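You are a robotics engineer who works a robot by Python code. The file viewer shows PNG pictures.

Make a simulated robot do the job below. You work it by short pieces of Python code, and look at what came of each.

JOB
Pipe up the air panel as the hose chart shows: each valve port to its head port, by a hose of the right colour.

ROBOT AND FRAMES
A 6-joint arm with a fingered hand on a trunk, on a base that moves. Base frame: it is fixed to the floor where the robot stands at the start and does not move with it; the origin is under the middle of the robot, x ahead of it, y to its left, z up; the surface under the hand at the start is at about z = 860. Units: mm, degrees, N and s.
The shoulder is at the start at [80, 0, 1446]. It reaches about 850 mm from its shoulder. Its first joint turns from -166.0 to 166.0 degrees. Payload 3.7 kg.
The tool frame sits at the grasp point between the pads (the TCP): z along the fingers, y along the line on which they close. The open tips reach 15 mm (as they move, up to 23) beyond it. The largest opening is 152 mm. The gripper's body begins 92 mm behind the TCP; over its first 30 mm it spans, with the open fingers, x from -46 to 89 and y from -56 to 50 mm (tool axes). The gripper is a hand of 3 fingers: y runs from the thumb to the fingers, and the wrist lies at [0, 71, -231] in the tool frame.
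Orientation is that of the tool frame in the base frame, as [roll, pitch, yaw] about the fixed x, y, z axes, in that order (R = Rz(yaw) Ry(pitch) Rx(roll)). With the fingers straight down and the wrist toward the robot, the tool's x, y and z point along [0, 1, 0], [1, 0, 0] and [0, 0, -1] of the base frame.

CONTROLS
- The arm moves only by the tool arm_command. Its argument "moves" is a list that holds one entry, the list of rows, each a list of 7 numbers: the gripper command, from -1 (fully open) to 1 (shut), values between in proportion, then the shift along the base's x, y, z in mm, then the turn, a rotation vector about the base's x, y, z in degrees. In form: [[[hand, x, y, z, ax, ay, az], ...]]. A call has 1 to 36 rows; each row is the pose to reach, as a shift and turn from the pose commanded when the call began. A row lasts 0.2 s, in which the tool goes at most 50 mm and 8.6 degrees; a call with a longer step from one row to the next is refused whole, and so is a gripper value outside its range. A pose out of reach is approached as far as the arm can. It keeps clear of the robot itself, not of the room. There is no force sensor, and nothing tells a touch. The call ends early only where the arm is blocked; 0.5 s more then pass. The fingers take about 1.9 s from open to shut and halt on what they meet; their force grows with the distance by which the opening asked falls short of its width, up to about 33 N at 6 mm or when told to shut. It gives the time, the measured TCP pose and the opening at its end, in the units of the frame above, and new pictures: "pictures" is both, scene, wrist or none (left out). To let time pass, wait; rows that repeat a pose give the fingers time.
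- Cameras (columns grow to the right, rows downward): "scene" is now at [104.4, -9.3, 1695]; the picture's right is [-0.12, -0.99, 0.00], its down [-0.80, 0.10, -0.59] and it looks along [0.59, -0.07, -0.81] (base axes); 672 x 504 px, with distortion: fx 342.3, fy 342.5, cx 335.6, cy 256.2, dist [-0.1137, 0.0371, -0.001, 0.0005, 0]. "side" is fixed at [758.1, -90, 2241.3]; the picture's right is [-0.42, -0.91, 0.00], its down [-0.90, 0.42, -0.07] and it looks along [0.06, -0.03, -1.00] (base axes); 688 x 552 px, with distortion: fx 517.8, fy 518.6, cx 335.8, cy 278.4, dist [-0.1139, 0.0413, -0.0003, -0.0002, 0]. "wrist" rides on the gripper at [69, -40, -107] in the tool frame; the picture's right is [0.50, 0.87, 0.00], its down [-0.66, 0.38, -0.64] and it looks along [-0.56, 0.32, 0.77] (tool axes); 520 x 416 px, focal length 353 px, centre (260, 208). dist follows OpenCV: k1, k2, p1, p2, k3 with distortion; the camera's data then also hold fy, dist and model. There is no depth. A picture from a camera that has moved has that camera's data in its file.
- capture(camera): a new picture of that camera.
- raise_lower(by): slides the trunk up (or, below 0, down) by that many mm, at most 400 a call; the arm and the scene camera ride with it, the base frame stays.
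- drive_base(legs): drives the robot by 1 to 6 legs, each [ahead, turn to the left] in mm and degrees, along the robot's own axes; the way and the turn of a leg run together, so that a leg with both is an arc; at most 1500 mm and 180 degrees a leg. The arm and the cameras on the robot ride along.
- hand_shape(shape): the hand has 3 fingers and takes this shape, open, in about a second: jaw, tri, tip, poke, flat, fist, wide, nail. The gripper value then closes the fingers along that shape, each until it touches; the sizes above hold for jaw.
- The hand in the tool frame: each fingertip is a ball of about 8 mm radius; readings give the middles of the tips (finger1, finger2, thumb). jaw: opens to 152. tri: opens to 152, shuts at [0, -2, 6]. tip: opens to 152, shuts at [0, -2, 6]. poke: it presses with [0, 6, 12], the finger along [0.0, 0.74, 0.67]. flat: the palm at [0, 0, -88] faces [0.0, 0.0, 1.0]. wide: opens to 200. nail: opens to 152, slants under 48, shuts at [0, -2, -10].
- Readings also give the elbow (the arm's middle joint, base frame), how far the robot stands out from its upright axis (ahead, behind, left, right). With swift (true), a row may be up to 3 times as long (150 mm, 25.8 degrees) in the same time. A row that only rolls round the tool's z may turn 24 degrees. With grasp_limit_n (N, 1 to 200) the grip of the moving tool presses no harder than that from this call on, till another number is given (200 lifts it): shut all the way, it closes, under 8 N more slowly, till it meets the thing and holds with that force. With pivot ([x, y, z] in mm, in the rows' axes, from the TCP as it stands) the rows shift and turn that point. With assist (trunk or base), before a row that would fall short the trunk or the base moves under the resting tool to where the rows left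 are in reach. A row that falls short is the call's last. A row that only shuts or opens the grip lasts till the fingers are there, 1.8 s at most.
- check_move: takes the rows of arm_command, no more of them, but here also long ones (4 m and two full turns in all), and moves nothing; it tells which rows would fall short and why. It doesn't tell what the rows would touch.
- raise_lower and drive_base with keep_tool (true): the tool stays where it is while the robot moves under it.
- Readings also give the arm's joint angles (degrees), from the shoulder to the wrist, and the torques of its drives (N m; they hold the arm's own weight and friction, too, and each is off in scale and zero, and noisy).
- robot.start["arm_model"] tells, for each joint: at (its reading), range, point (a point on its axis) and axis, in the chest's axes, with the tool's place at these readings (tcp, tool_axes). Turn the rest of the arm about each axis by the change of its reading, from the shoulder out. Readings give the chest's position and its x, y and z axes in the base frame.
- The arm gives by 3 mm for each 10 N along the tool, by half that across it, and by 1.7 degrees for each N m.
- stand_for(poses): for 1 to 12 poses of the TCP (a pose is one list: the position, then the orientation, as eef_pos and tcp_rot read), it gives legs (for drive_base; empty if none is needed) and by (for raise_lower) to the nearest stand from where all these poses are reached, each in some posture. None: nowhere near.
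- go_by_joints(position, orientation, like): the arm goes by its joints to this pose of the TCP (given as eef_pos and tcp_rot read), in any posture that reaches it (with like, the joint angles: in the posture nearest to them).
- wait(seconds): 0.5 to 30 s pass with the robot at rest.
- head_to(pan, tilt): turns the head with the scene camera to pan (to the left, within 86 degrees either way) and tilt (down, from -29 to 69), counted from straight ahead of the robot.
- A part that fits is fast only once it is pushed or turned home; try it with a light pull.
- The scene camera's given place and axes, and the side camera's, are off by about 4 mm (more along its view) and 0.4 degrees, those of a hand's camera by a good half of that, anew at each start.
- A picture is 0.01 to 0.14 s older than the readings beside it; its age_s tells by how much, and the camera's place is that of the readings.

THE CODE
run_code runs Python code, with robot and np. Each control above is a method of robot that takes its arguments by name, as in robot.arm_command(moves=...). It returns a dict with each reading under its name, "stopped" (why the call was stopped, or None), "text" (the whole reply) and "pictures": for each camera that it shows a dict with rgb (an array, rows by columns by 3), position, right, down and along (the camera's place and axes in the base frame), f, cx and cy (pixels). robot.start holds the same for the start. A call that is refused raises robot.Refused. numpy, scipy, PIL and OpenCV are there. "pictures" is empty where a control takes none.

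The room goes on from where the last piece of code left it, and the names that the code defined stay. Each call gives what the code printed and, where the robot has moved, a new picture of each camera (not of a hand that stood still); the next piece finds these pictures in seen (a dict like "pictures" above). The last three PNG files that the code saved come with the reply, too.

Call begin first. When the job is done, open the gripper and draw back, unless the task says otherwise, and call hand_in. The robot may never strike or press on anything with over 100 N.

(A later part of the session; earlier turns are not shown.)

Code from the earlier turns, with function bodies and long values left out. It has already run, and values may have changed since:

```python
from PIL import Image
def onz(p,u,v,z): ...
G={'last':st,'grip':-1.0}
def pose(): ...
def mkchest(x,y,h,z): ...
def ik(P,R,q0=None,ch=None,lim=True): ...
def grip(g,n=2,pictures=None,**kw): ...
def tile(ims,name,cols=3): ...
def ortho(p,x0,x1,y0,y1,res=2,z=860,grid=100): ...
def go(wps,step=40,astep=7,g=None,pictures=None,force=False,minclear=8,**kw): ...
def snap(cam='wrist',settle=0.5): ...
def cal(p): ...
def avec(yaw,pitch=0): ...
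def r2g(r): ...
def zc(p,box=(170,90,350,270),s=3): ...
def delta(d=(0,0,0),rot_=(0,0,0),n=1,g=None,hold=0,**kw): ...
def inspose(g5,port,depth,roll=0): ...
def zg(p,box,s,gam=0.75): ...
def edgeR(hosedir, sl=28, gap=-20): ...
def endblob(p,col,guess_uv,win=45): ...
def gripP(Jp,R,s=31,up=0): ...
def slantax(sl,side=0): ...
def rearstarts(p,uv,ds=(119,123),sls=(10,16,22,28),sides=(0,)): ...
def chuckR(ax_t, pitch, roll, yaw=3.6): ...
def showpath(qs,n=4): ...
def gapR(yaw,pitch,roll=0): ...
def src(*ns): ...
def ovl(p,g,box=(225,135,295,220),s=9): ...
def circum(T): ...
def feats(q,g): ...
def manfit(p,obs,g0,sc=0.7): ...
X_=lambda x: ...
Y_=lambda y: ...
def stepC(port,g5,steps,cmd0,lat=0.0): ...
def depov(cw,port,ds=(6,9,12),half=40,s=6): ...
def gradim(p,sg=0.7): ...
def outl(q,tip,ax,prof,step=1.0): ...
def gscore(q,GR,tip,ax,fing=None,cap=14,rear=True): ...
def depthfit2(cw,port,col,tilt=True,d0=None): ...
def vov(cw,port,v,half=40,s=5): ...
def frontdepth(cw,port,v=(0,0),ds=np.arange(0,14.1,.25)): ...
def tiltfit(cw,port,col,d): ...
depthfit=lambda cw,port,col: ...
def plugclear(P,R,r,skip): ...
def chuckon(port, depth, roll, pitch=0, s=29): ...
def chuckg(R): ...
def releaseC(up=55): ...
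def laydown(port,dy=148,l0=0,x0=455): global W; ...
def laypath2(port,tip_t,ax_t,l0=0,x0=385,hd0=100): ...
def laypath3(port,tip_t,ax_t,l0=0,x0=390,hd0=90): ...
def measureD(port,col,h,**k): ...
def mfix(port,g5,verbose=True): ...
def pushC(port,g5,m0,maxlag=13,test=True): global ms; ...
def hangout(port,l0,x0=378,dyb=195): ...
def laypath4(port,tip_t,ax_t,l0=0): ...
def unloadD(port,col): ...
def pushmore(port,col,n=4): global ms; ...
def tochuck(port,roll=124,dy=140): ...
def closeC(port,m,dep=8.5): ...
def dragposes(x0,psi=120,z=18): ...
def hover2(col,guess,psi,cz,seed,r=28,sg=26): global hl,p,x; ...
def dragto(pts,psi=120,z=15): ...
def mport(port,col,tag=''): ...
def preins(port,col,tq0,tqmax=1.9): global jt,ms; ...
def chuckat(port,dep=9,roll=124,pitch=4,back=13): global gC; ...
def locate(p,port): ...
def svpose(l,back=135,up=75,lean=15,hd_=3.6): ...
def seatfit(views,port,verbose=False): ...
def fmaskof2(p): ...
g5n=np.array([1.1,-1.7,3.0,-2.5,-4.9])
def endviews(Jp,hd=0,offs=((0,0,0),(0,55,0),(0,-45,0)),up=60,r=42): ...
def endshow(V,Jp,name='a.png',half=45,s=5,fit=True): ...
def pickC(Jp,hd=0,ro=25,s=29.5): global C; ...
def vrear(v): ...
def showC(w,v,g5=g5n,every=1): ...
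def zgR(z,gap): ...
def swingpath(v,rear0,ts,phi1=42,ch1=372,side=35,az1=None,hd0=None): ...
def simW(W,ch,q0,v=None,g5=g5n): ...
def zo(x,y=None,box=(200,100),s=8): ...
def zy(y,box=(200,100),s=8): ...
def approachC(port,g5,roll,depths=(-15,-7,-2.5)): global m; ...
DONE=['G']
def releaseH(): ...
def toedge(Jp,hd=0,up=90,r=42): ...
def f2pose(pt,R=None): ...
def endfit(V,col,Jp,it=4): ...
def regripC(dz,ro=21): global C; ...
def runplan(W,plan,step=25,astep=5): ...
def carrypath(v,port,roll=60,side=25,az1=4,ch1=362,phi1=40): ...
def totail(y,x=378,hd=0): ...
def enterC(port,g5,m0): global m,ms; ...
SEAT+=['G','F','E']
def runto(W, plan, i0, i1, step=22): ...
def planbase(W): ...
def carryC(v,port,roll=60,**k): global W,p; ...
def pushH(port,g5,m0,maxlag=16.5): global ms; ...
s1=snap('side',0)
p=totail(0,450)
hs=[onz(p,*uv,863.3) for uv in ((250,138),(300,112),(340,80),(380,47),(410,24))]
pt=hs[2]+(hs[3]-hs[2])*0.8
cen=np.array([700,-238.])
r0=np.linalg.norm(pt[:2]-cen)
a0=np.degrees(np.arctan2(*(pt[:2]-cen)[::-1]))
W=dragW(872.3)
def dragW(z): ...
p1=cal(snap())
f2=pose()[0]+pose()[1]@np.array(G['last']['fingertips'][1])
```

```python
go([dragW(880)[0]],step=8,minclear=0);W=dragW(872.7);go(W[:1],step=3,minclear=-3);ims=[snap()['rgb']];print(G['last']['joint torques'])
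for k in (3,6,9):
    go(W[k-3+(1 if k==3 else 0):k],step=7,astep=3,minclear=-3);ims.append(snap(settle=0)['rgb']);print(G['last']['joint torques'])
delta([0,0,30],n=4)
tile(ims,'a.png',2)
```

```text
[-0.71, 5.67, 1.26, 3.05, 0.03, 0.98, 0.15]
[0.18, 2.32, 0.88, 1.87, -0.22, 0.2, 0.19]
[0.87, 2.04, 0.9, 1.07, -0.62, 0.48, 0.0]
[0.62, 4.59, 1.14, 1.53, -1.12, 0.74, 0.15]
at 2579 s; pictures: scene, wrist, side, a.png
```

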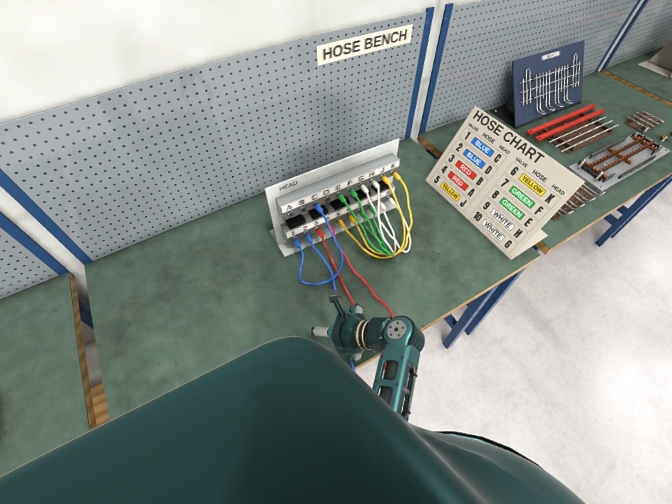

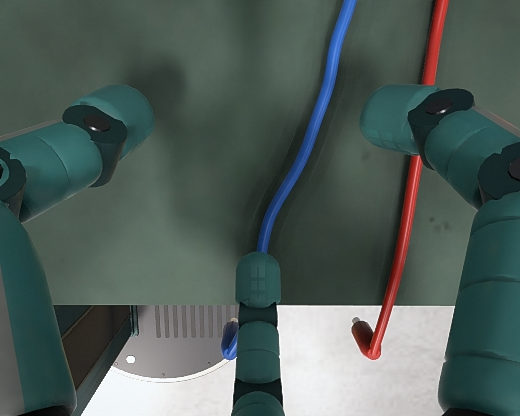

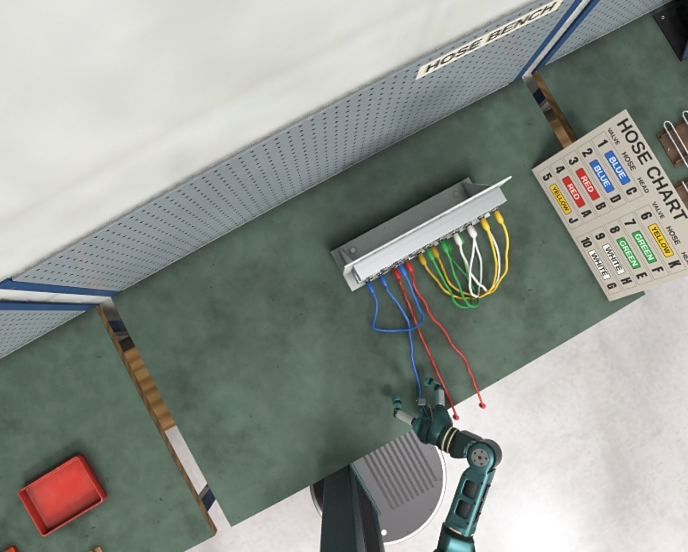

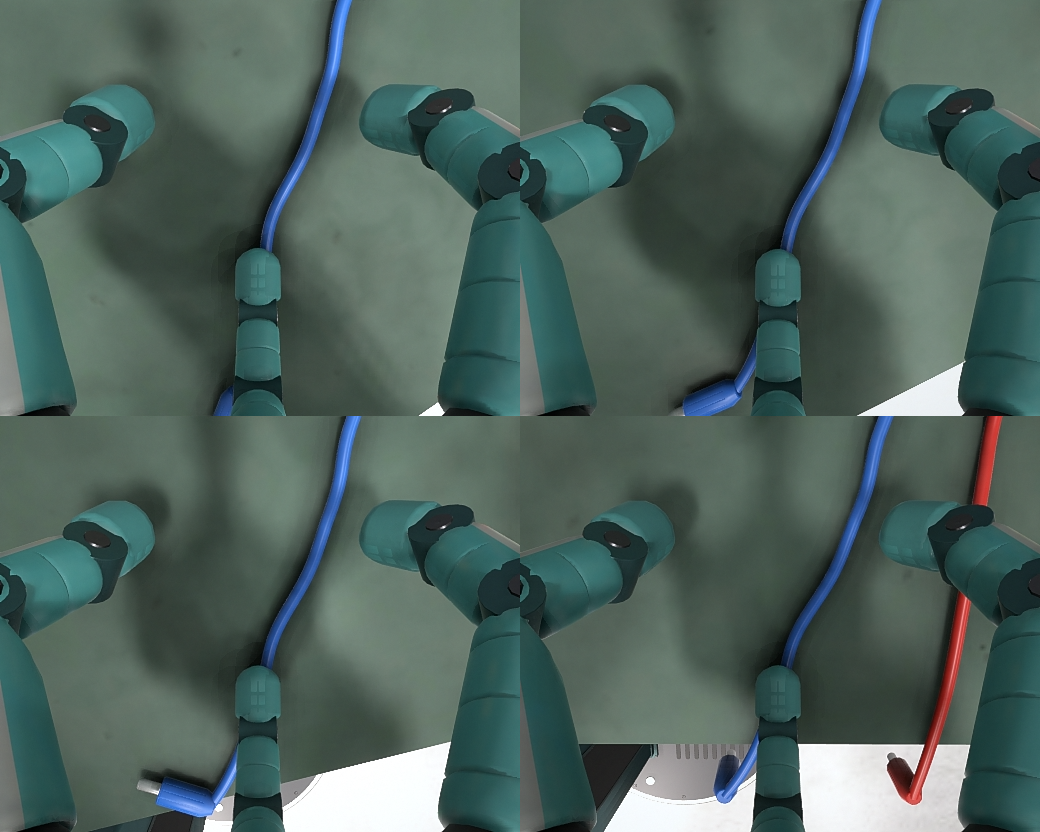

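```python
delta([0,0,50],n=3);p=totail(-178,358)
Jp=onz(p,*endblob(p,'blue',(258,170),60)[0],850)+[0,0,8];print(Jp)
V=endviews(Jp,hd=0,offs=((0,-25,0),(0,45,0),(0,0,0)));Jp=endfit(V,'blue',Jp)
```

```text
base [120.0, -150.9, -86.1]
[-74. -33.   0. 117.  57. -60.  74.] {'margin': 18.8, 'err': 0.0, 'maxjump': 4.4, 'q': array([-73.58, -33.26,   0.  , 117.46,  56.52, -60.23,  73.94]), 'clear': (50.0, 'table', 'f2tip')}
[ 354.66 -174.62  858.  ]
-> [ 354.2 -174.6  852.1] [ 0.9 -0.9  0.3  0.9 -1.2 -0. ]
-> [ 354.  -174.5  851.3] [ 0.9 -1.1  0.3  1.2 -1.2 -0.1]
-> [ 354.  -174.5  851.2] [ 0.9 -1.1  0.3  1.3 -1.2 -0.1]
-> [ 354.  -174.5  851.1] [ 0.9 -1.1  0.3  1.3 -1.2 -0.1]
at 2595 s; pictures: scene, wrist, side, a.png
```

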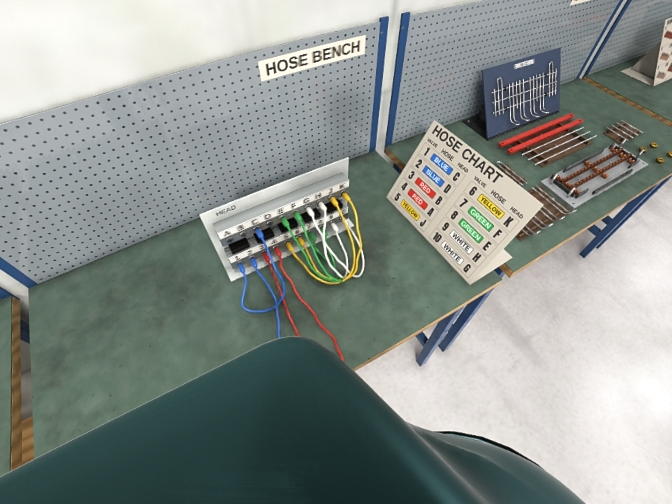

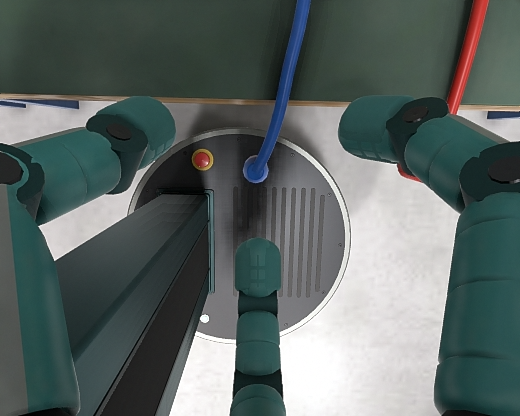

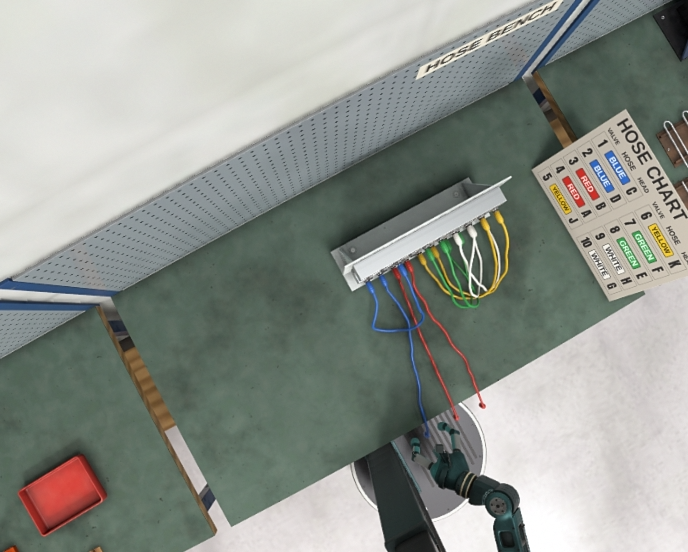

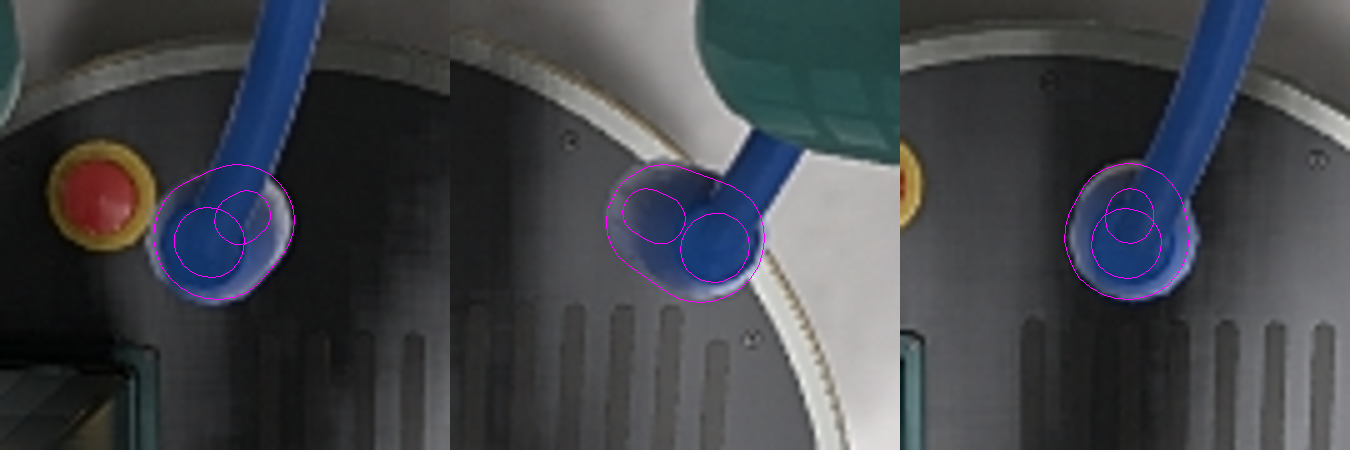

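```python
pickC(Jp+[1,0,0],hd=-12,ro=24,s=28)
```

```text
5 [[12.2, 7.4, 6.7], [-13.1, 6.6, 6.1], [0.3, -10.8, 5.9]] 9.2
10 [[12.2, 7.4, 6.7], [-11.6, 7.8, 6.6], [-0.1, -9.9, 5.3]] 8.9
18 [[12.2, 7.4, 6.7], [-11.6, 6.6, 4.2], [0.1, -10.1, 4.6]] 10.0
at 2601 s; pictures: scene, wrist, side, a.png
```

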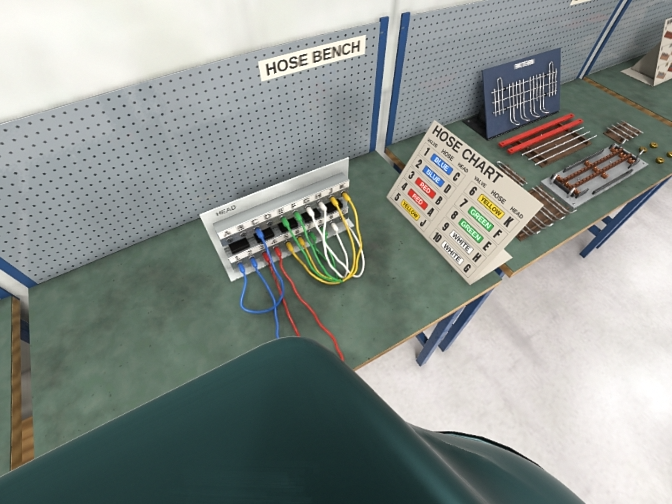

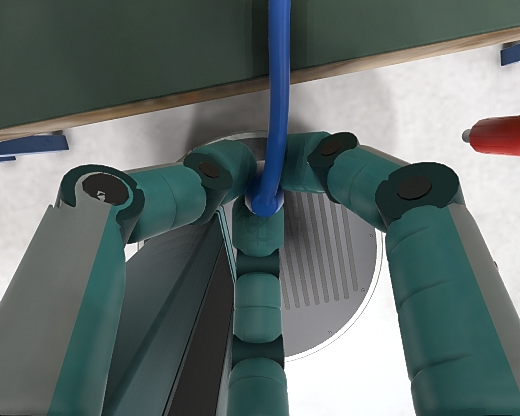

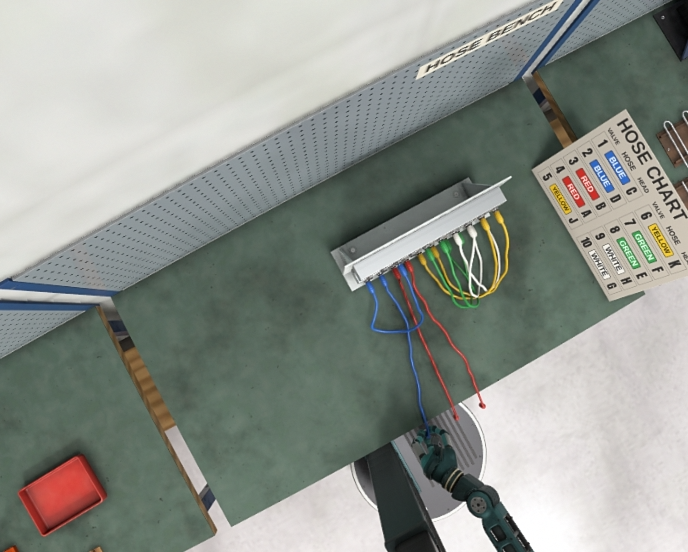

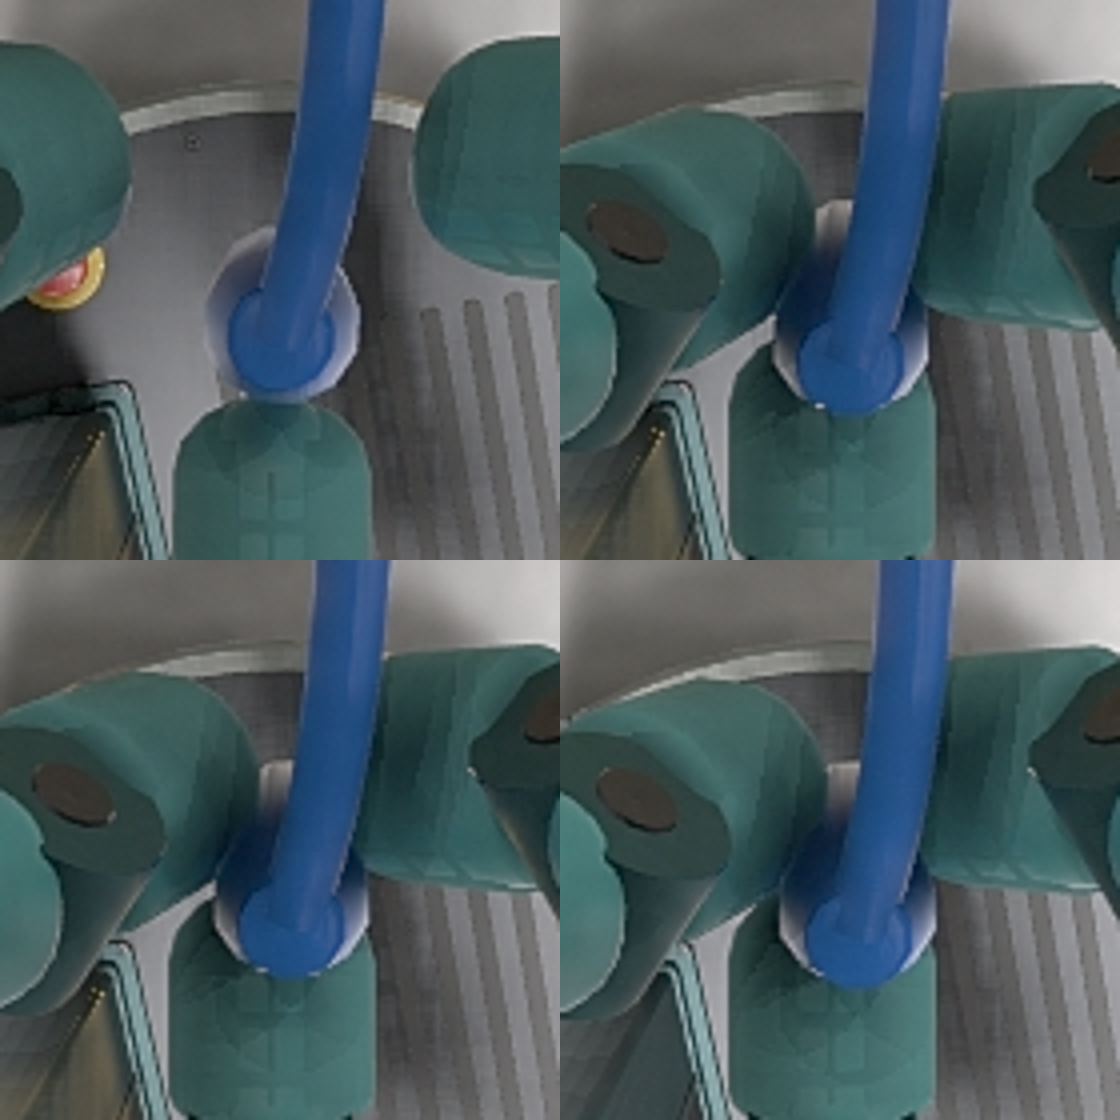

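```python
grip(r2g(21),3,grasp_limit_n=200);delta([1.5,-0.5,0],n=2);regripC(-4)
```

```text
5 [[12.8, 6.6, 5.6], [-12.4, 7.3, 5.2], [0.1, -11.5, 5.8]] 10.8
10 [[12.9, 6.8, 6.0], [-11.7, 6.1, 5.7], [0.2, -9.9, 4.7]] 9.7
18 [[12.9, 6.8, 6.0], [-11.7, 6.1, 5.7], [-0.1, -10.0, 4.3]] 10.9
at 2609 s; pictures: scene, wrist, side, a.png
```

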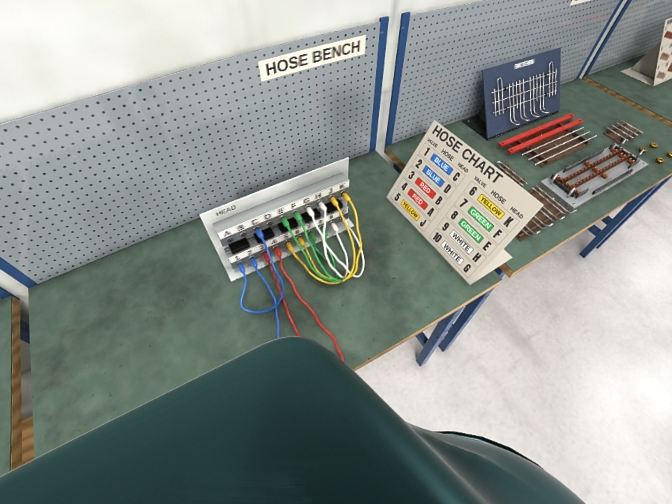

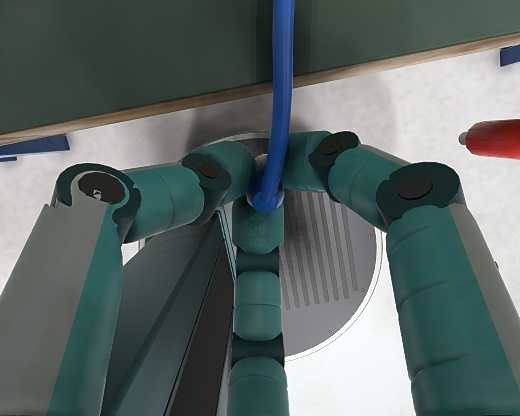

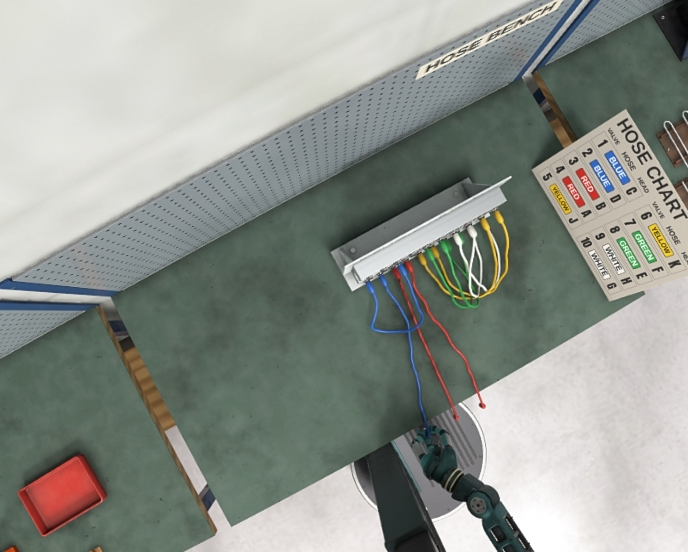

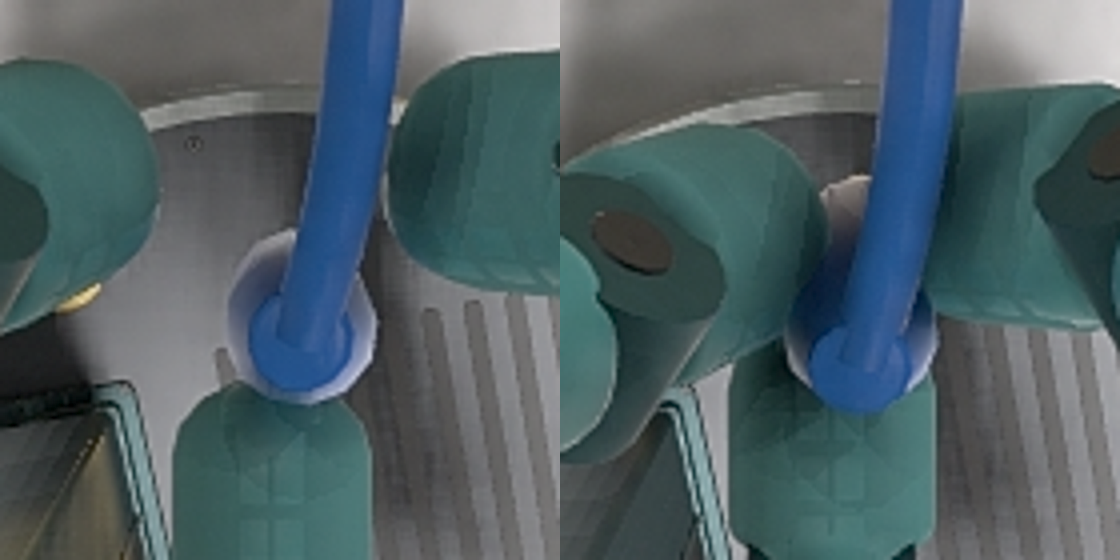

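```python
carryC('2','D',az1=22,ch1=358,phi1=37,side=18)
```

```text
[(0, 0, 12), (50.0, 11, 17)]
[[12.9  6.8  6. ]
 [-9.3  6.9  4.8]
 [-0.4 -9.6  5.6]] (['D'], array([-0.56,  0.99,  1.16, -0.  ,  0.02, -0.  ]), 0.0005709908273516216) [118.7, -195.4, -86.0]
at 2626 s; pictures: scene, wrist, side, b.png, a.png
```

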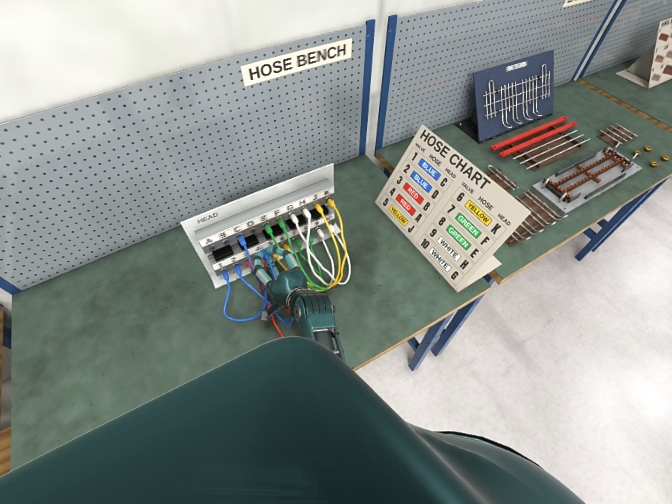

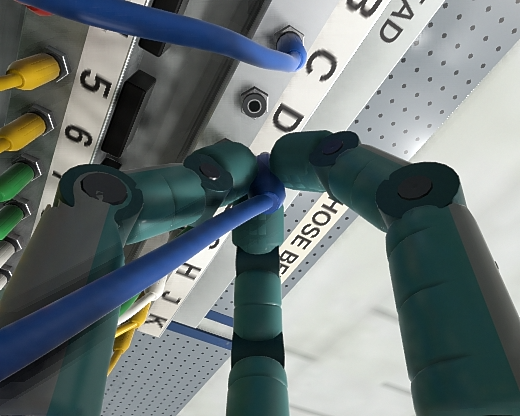

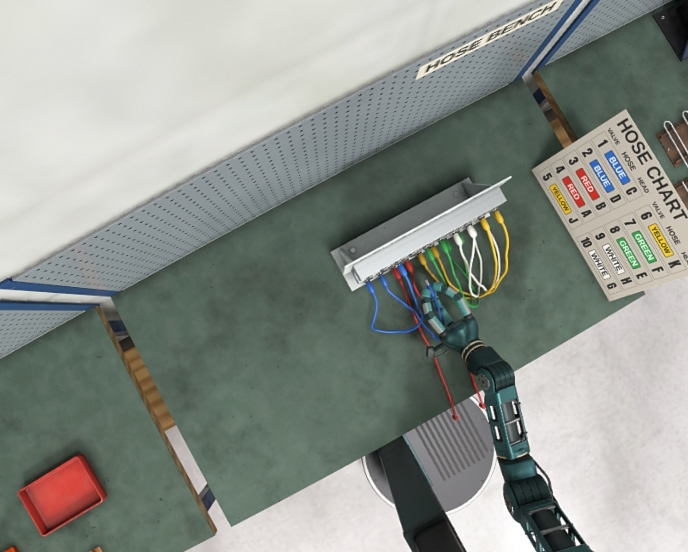

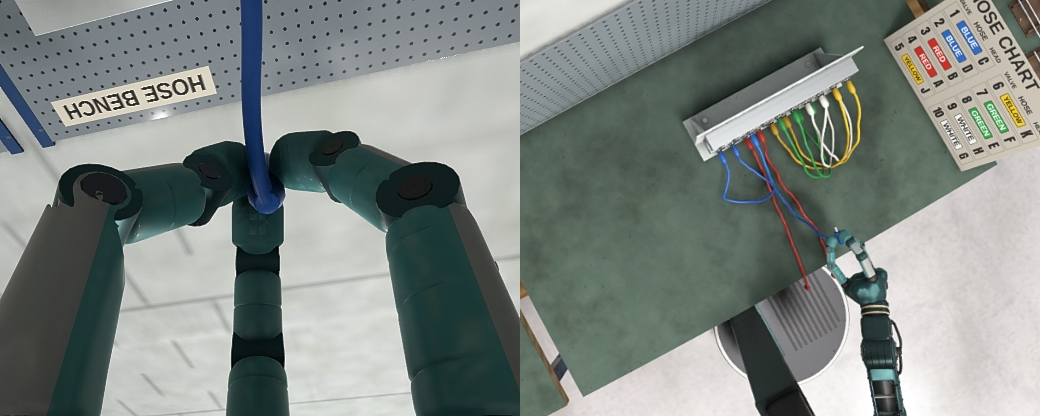

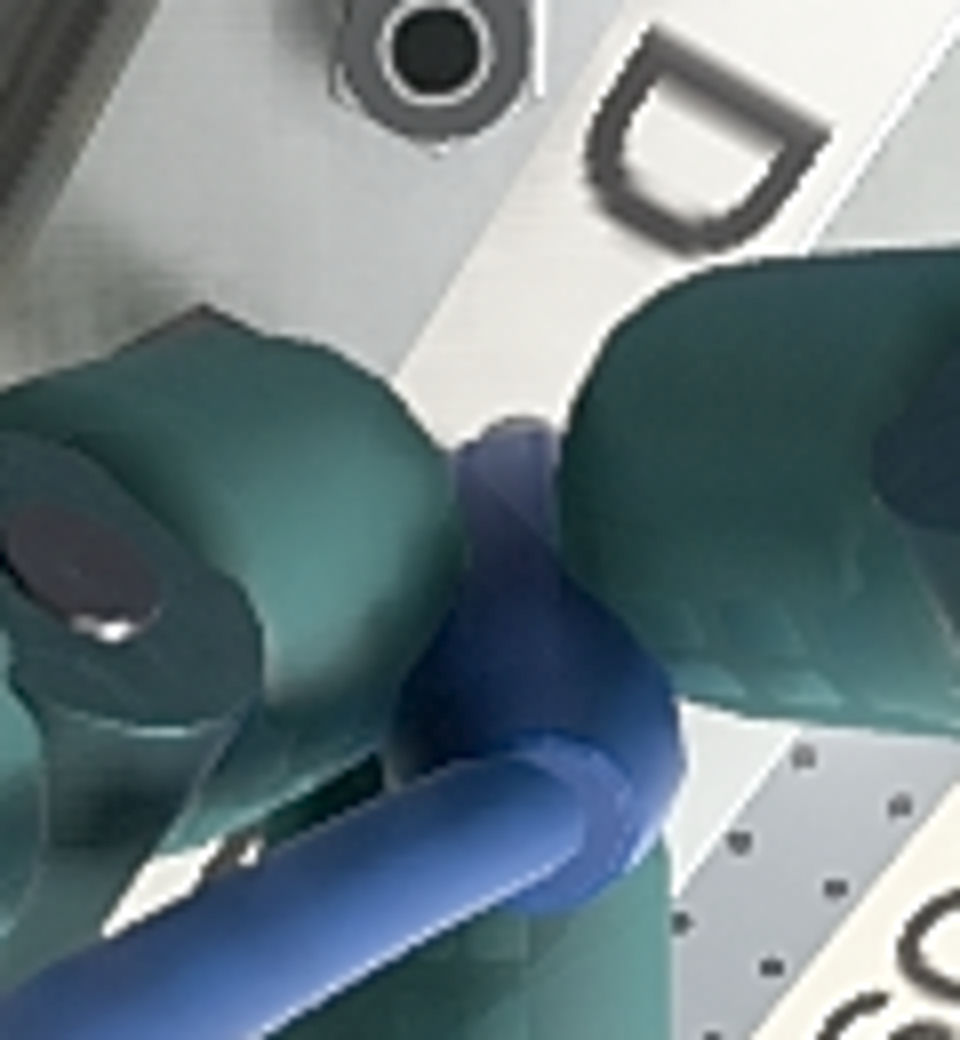

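```python
obs=dict(wl=(zo(385),.5),wr=(zo(686),.4),rb=(zy(912),.4),rr=(zo(637),.6),rt=(zy(735),.8),st=(zy(431),.6),tt=(zy(415),.3),tx=(zo(524),.4))
g5=manfit(p,obs,g5n);print(g5);print(ik(*inspose(g5,'D',30,60)))
Image.fromarray(ovl(p,g5,(225,135,305,225),8)).save('c.png')
for ro in (52,56,60,64,68): print(ro,plugclear(*inspose(g5,'D',15,ro),12,'D'),plugclear(*inspose(g5,'D',14,ro),20,'D'))
```

```text
cc [1.77 2.24 5.49] res [ 0.1 -0.4  0.   0.5  0.1 -0.3  0.1  0.1  0.2  0.3 -0. ] tip (array([-1.6 ,  4.01, 32.31]), array([-0.12,  0.07,  0.99])) sd [0.49 0.33 0.97] [0.4 0.4]
[ 2.01  1.82  2.61 -4.21 -6.91]
(array([-76.56,  29.74,   0.  ,  51.48,  23.03, -39.58, -32.29]), np.float64(0.0010427973102297443))
52 (4.2, 'C', 'f1') (1.7, 'C', 'f1')
56 (2.4, 'E', 'f2') (2.6, 'E', 'f2')
60 (0.4, 'E', 'f2') (0.1, 'E', 'f2')
64 (-1.5, 'E', 'f2') (-2.3, 'E', 'f2')
68 (-3.3, 'E', 'f2') (-4.8, 'E', 'f2')
at 2626 s; pictures: c.png
```

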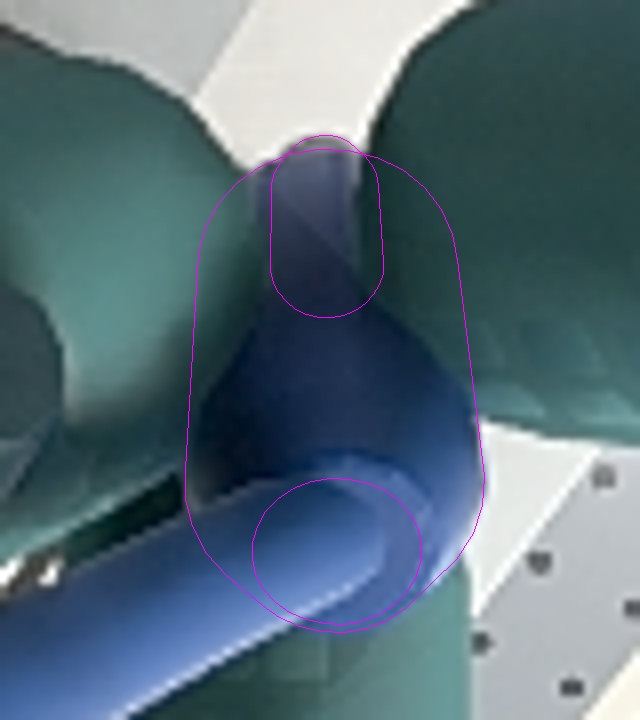

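```python
G['off']=np.array([-0.6,0.9,1.1]);m=approachC('D',g5,53)
ent=enterC('D',g5,m);print(ent)
```

```text
d,l,u [-27.9   2.1   0.1] ang [ 0.4 -0.2] ['D'] off [-0.9  0.8  2.3  0.  -0.  -0. ] tq [-0.88, 10.13, 1.52, 3.78]
d,l,u [-14.   -0.7   0.4] ang [ 0.4 -0.2] ['D'] off [-0.7  0.6  1.5  0.  -0.  -0. ] tq [-0.96, 10.31, 0.68, 4.37]
d,l,u [-8.2  0.2 -0.6] ang [ 0.3 -0.2] ['lab0.98'] off [-0.6  0.3  1.7  0.   0.   0. ] tq [-1.56, 10.72, 1.25, 4.24]
d,l,u [-1.5  0.  -0. ] ang [ 0.3 -0.3] ['lab0.96'] off [-0.5  0.1  1.5  0.   0.   0. ] tq [-0.67, 11.32, 1.2, 4.17]
cmd 0.8 d,l,u [ 0.  -1.  -0.4] ang [ 0.4 -0.1] 1 tq [-0.79, 11.46, 1.17, 4.38, 0.39, 1.14, 0.26] tips [6.  4.8 5.6]
cmd 3.2 d,l,u [ 3.5 -0.6  0.8] ang [ 0.3 -0.3] 1 tq [-1.58, 11.73, 0.69, 3.14, 0.35, 1.22, 0.2] tips [6.  4.8 5.6]
True
at 2634 s; pictures: scene, wrist, side, a.png, b.png
```

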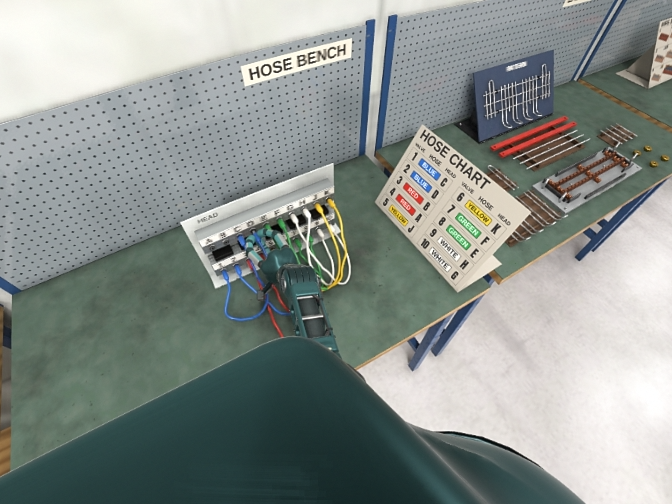

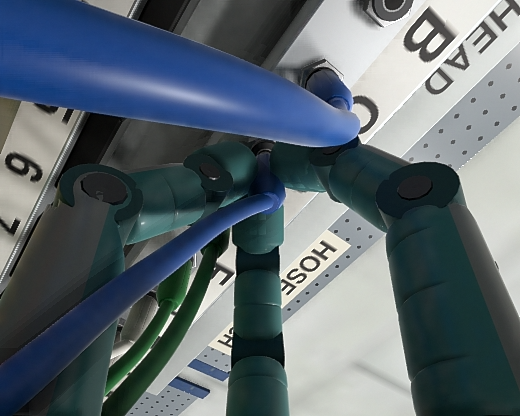

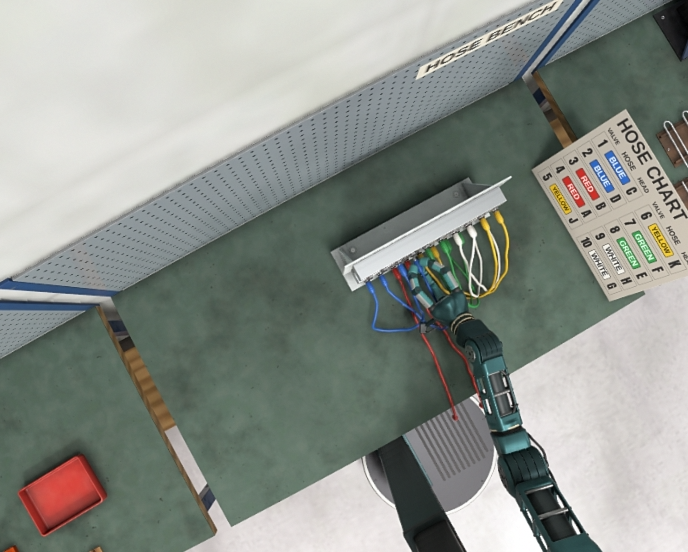

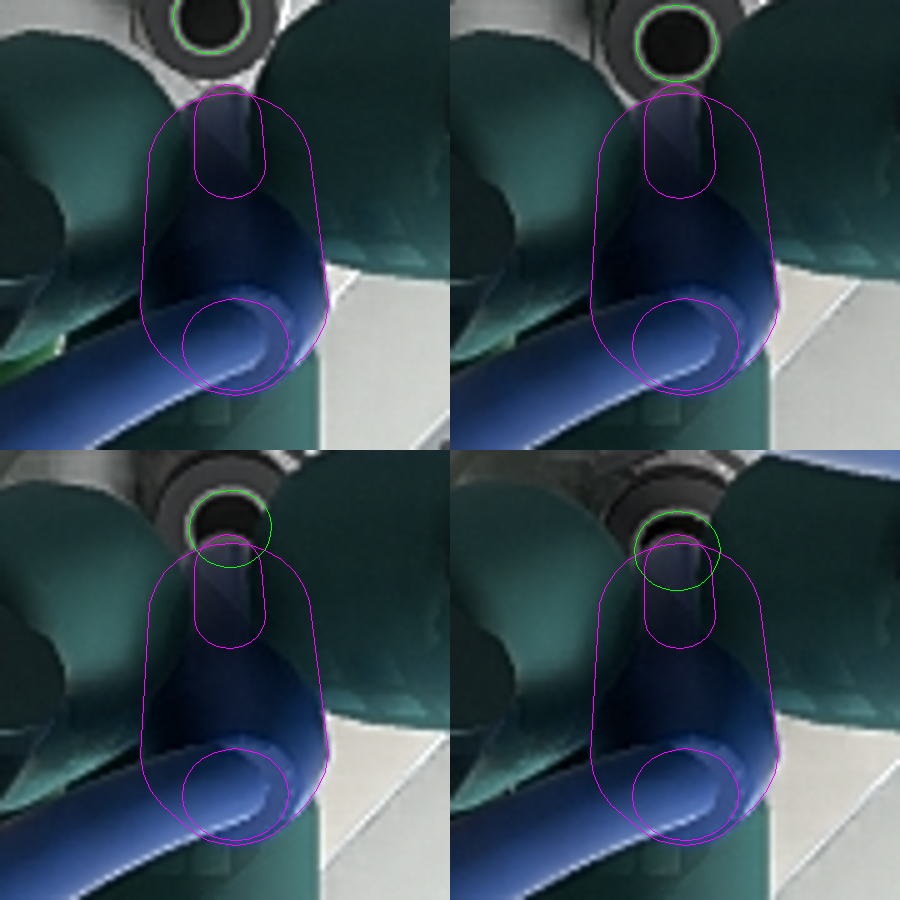

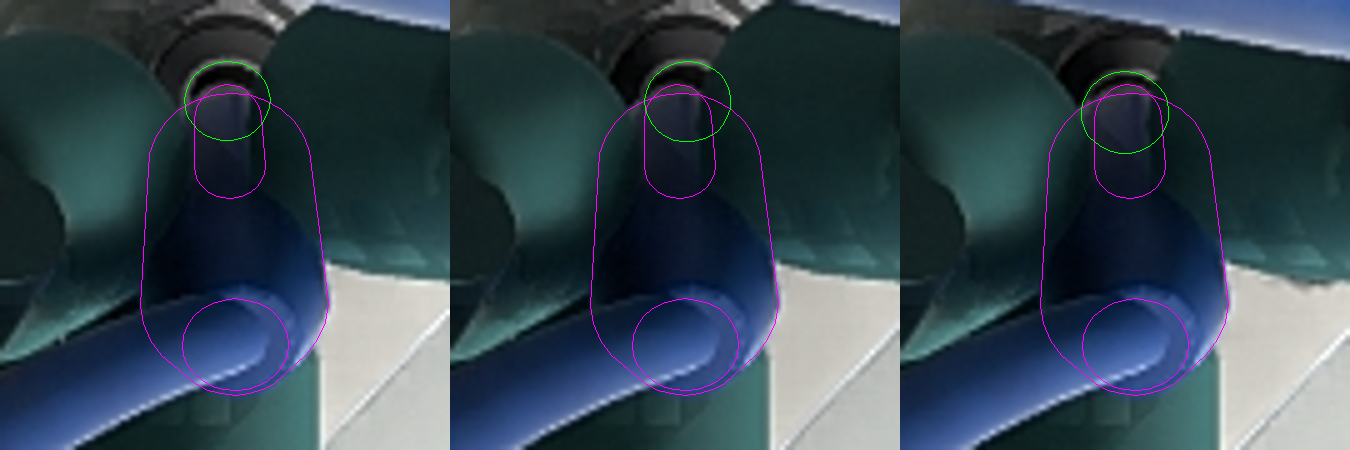

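```python
ms=[m];cmd=m['cmd'];t0=G['last']['joint torques'][1];ok=False
while cmd-ms[-1]['e'][0]<15.5 and cmd<31:
    mm=stepC('D',g5,[2.5 if cmd<20 else 1.8],cmd)[0];cmd=mm['cmd'];ms.append(mm);print(mm['names'],frontdepth(mm['cw'],'D'))
    if cmd>15 and mm['e'][0]>12.5 and mm['e'][0]-ms[-2]['e'][0]>2.9: ok=True;break
    if np.abs(mm['e'][1:]).max()>3 or G['last']['joint torques'][1]>t0+10: break
print(ok);tile([zg(k['p'],(212,115,302,215),4,0.6) for k in ms[-6:]],'c.png',3)
```

```text
cmd 5.7 d,l,u [ 4.8 -0.4  0.6] ang [ 0.4 -0.2] 1 tq [-0.58, 12.47, 0.69, 3.58, 0.38, 1.34, 0.36] tips [6.  4.8 5.6]
['lab0.93'] (3.5, 19.9)
cmd 8.2 d,l,u [ 4.6 -0.3 -0.4] ang [ 0.4 -0.1] 1 tq [-0.78, 13.56, 1.52, 4.21, 0.42, 1.53, 0.32] tips [6.  4.8 5.6]
['lab0.93'] (14.0, -3.8)
cmd 10.7 d,l,u [ 8.1 -0.4  0.1] ang [ 0.3 -0.2] 1 tq [-0.72, 12.97, 1.03, 4.12, 0.4, 1.38, 0.36] tips [6.  4.8 5.6]
['lab0.93'] (8.0, 0.3)
cmd 13.2 d,l,u [ 7.7 -0.5 -0.7] ang [ 0.4 -0.1] 1 tq [-0.83, 14.51, 0.79, 4.38, 0.38, 1.69, 0.37] tips [6.  4.8 5.6]
['lab0.92'] (5.25, 1.4)
cmd 15.7 d,l,u [ 9.  -0.3 -0.9] ang [ 0.4 -0.2] 1 tq [-1.19, 15.86, 1.57, 4.8, 0.51, 1.81, 0.36] tips [5.3 4.8 4. ]
['lab0.94'] (0.0, 0.6)
cmd 18.2 d,l,u [10.4 -0.4 -0.5] ang [ 0.5 -0.2] 1 tq [-1.33, 16.79, 1.1, 4.91, 0.58, 2.13, 0.49] tips [5.3 4.8 4. ]
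['lab0.94'] (0.25, 0.9)
cmd 20.7 d,l,u [13.1 -0.4 -1. ] ang [ 0.5 -0.1] 1 tq [-0.97, 15.18, 1.1, 4.53, 0.47, 1.74, 0.41] tips [5.3 4.8 4. ]
['lab0.88'] (14.0, 0.6)
cmd 22.5 d,l,u [15.2 -0.5 -0.3] ang [ 0.4 -0.1] 1 tq [-1.68, 16.32, 1.03, 4.8, 0.42, 1.98, 0.52] tips [5.3 4.8 4. ]
['lab0.84'] (13.0, 0.6)
cmd 24.3 d,l,u [15.4 -0.6 -0.4] ang [ 0.5 -0.1] 1 tq [-1.27, 17.99, 0.77, 4.3, 0.4, 2.23, 0.61] tips [5.3 4.8 4. ]
['lab0.84'] (14.0, 0.5)
cmd 26.1 d,l,u [15.7 -0.6 -0.4] ang [ 0.5 -0.1] 1 tq [-1.58, 17.95, 1.77, 4.86, 0.46, 2.32, 0.53] tips [5.3 4.8 4. ]
['lab0.83'] (12.75, 0.6)
cmd 27.9 d,l,u [15.7 -0.6 -0.7] ang [ 0.5 -0.1] 1 tq [-2.21, 18.59, 0.87, 5.36, 0.63, 2.31, 0.55] tips [5.3 4.8 3.6]
['lab0.82'] (11.25, 1.0)
cmd 29.7 d,l,u [16.4 -0.9 -0.6] ang [ 0.6 -0.1] 1 tq [-2.01, 19.85, 0.81, 5.26, 0.5, 2.51, 0.55] tips [5.3 4.8 3.6]
['lab0.80'] (12.0, 0.7)
cmd 31.5 d,l,u [16.7 -1.1 -0.6] ang [ 0.6 -0.1] 1 tq [-3.01, 20.31, 1.26, 5.3, 0.68, 2.49, 0.56] tips [5.3 3.6 3.6]
['lab0.79'] (9.25, 0.7)
False
at 2646 s; pictures: scene, wrist, side, c.png
```

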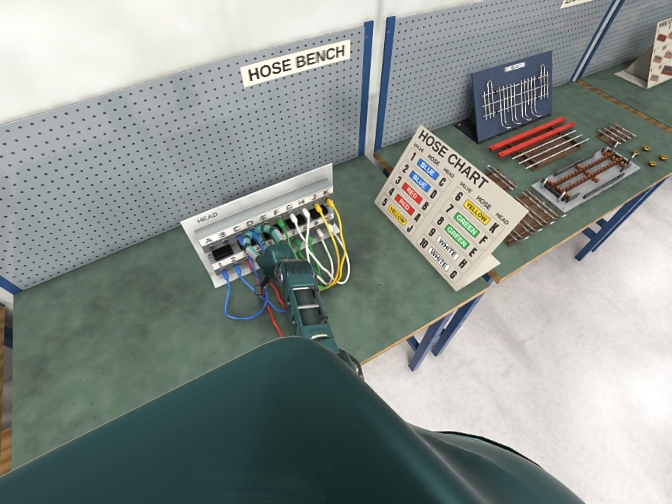

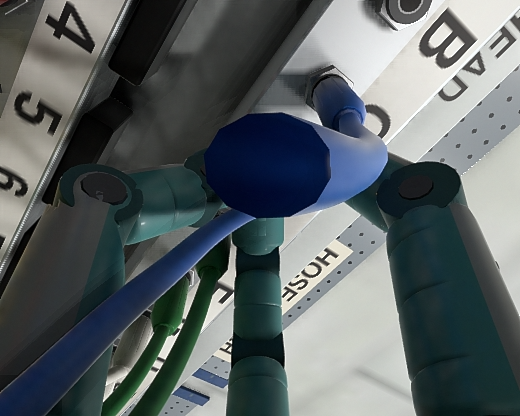

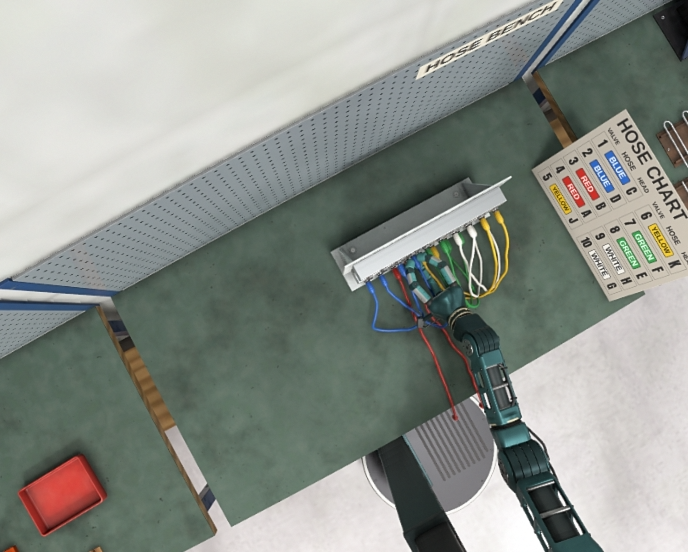

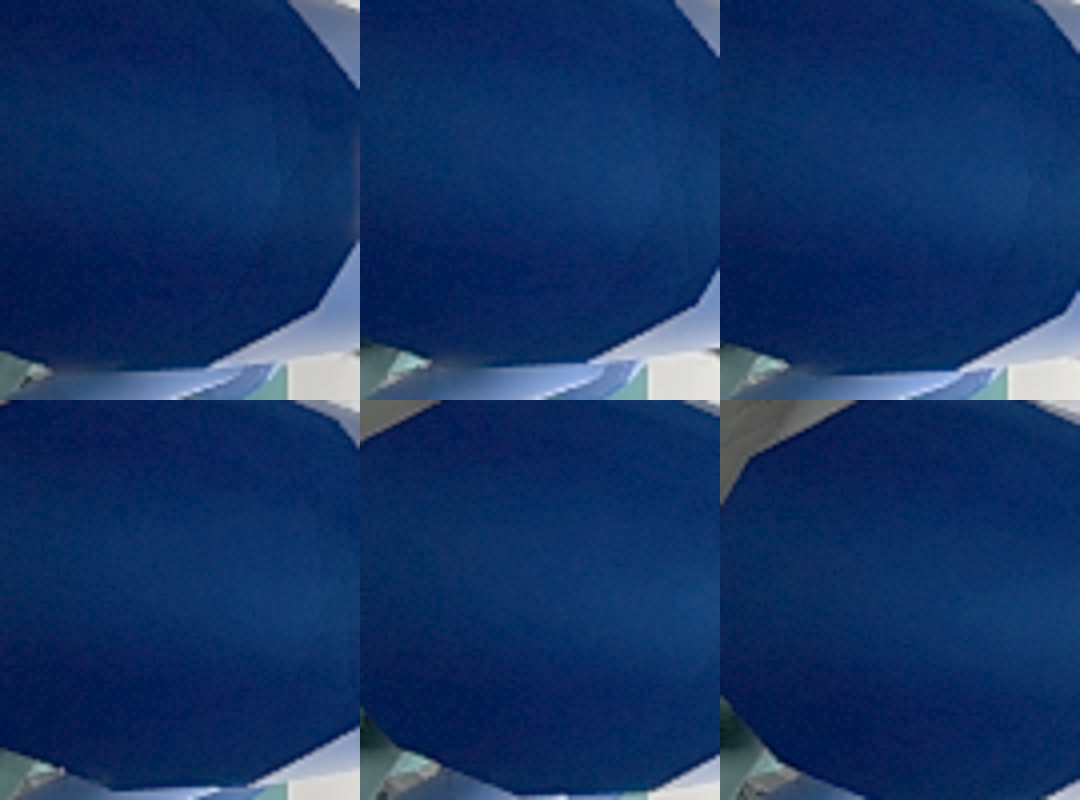

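```python
ms=stepC('D',g5,[-17.5,-7,5.5],cmd);print([k['names'] for k in ms])
```

```text
cmd 14.0 d,l,u [14.  -0.8 -0.6] ang [ 0.4 -0.1] 1 tq [-1.05, 11.26, 0.99, 3.31, 0.45, 0.91, 0.14] tips [5.3 4.6 3.6]
cmd 7.0 d,l,u [13.3 -0.5  0.7] ang [ 0.3 -0.2] 1 tq [-1.14, 7.48, 1.18, 2.93, 0.28, 0.19, -0.05] tips [5.3 4.6 3.6]
cmd 12.5 d,l,u [13.7 -0.6  0.5] ang [ 0.4 -0.3] 1 tq [-1.29, 10.84, 1.04, 3.23, 0.43, 0.71, 0.16] tips [5.3 4.6 3.6]
[['lab0.92'], ['lab0.93'], ['lab0.93']]
at 2651 s; pictures: scene, wrist, side
```

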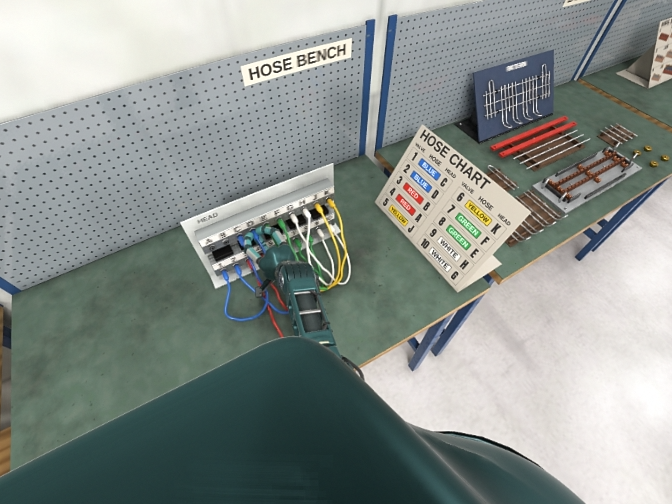

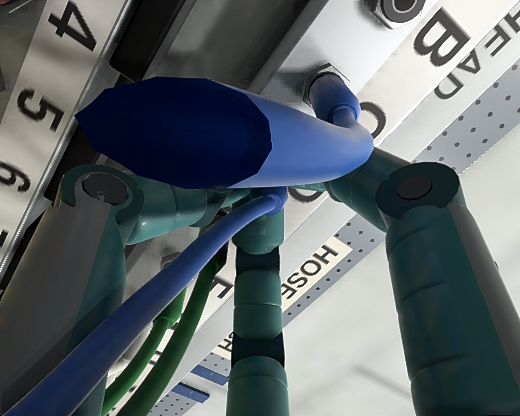

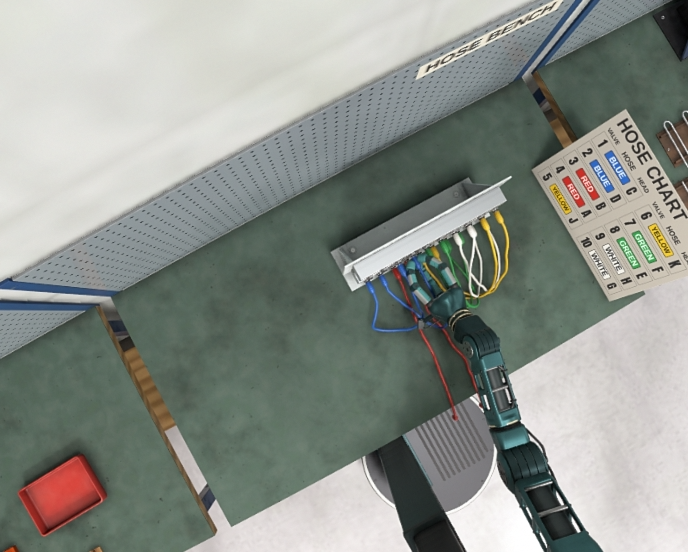

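```python
DONE.append('D');SEAT.append('D');releaseH();p=totail(-263,362)
s1=snap('side',0);s2=snap('scene',0)
tile([zc(s1,(350,230,490,370),6),zc(s2,(180,205,320,345),6)],'b.png',2)
```

```text
base [124.2, -230.5, -86.3]
[-75. -34.   0. 118.  56. -59.  75.] {'margin': 18.2, 'err': 0.0, 'maxjump': 4.5, 'q': array([-75.14, -33.81,   0.  , 117.78,  56.22, -58.81,  74.67]), 'clear': (50.2, 'table', 'f2tip')}
at 2665 s; pictures: scene, wrist, side, a.png, b.png
```

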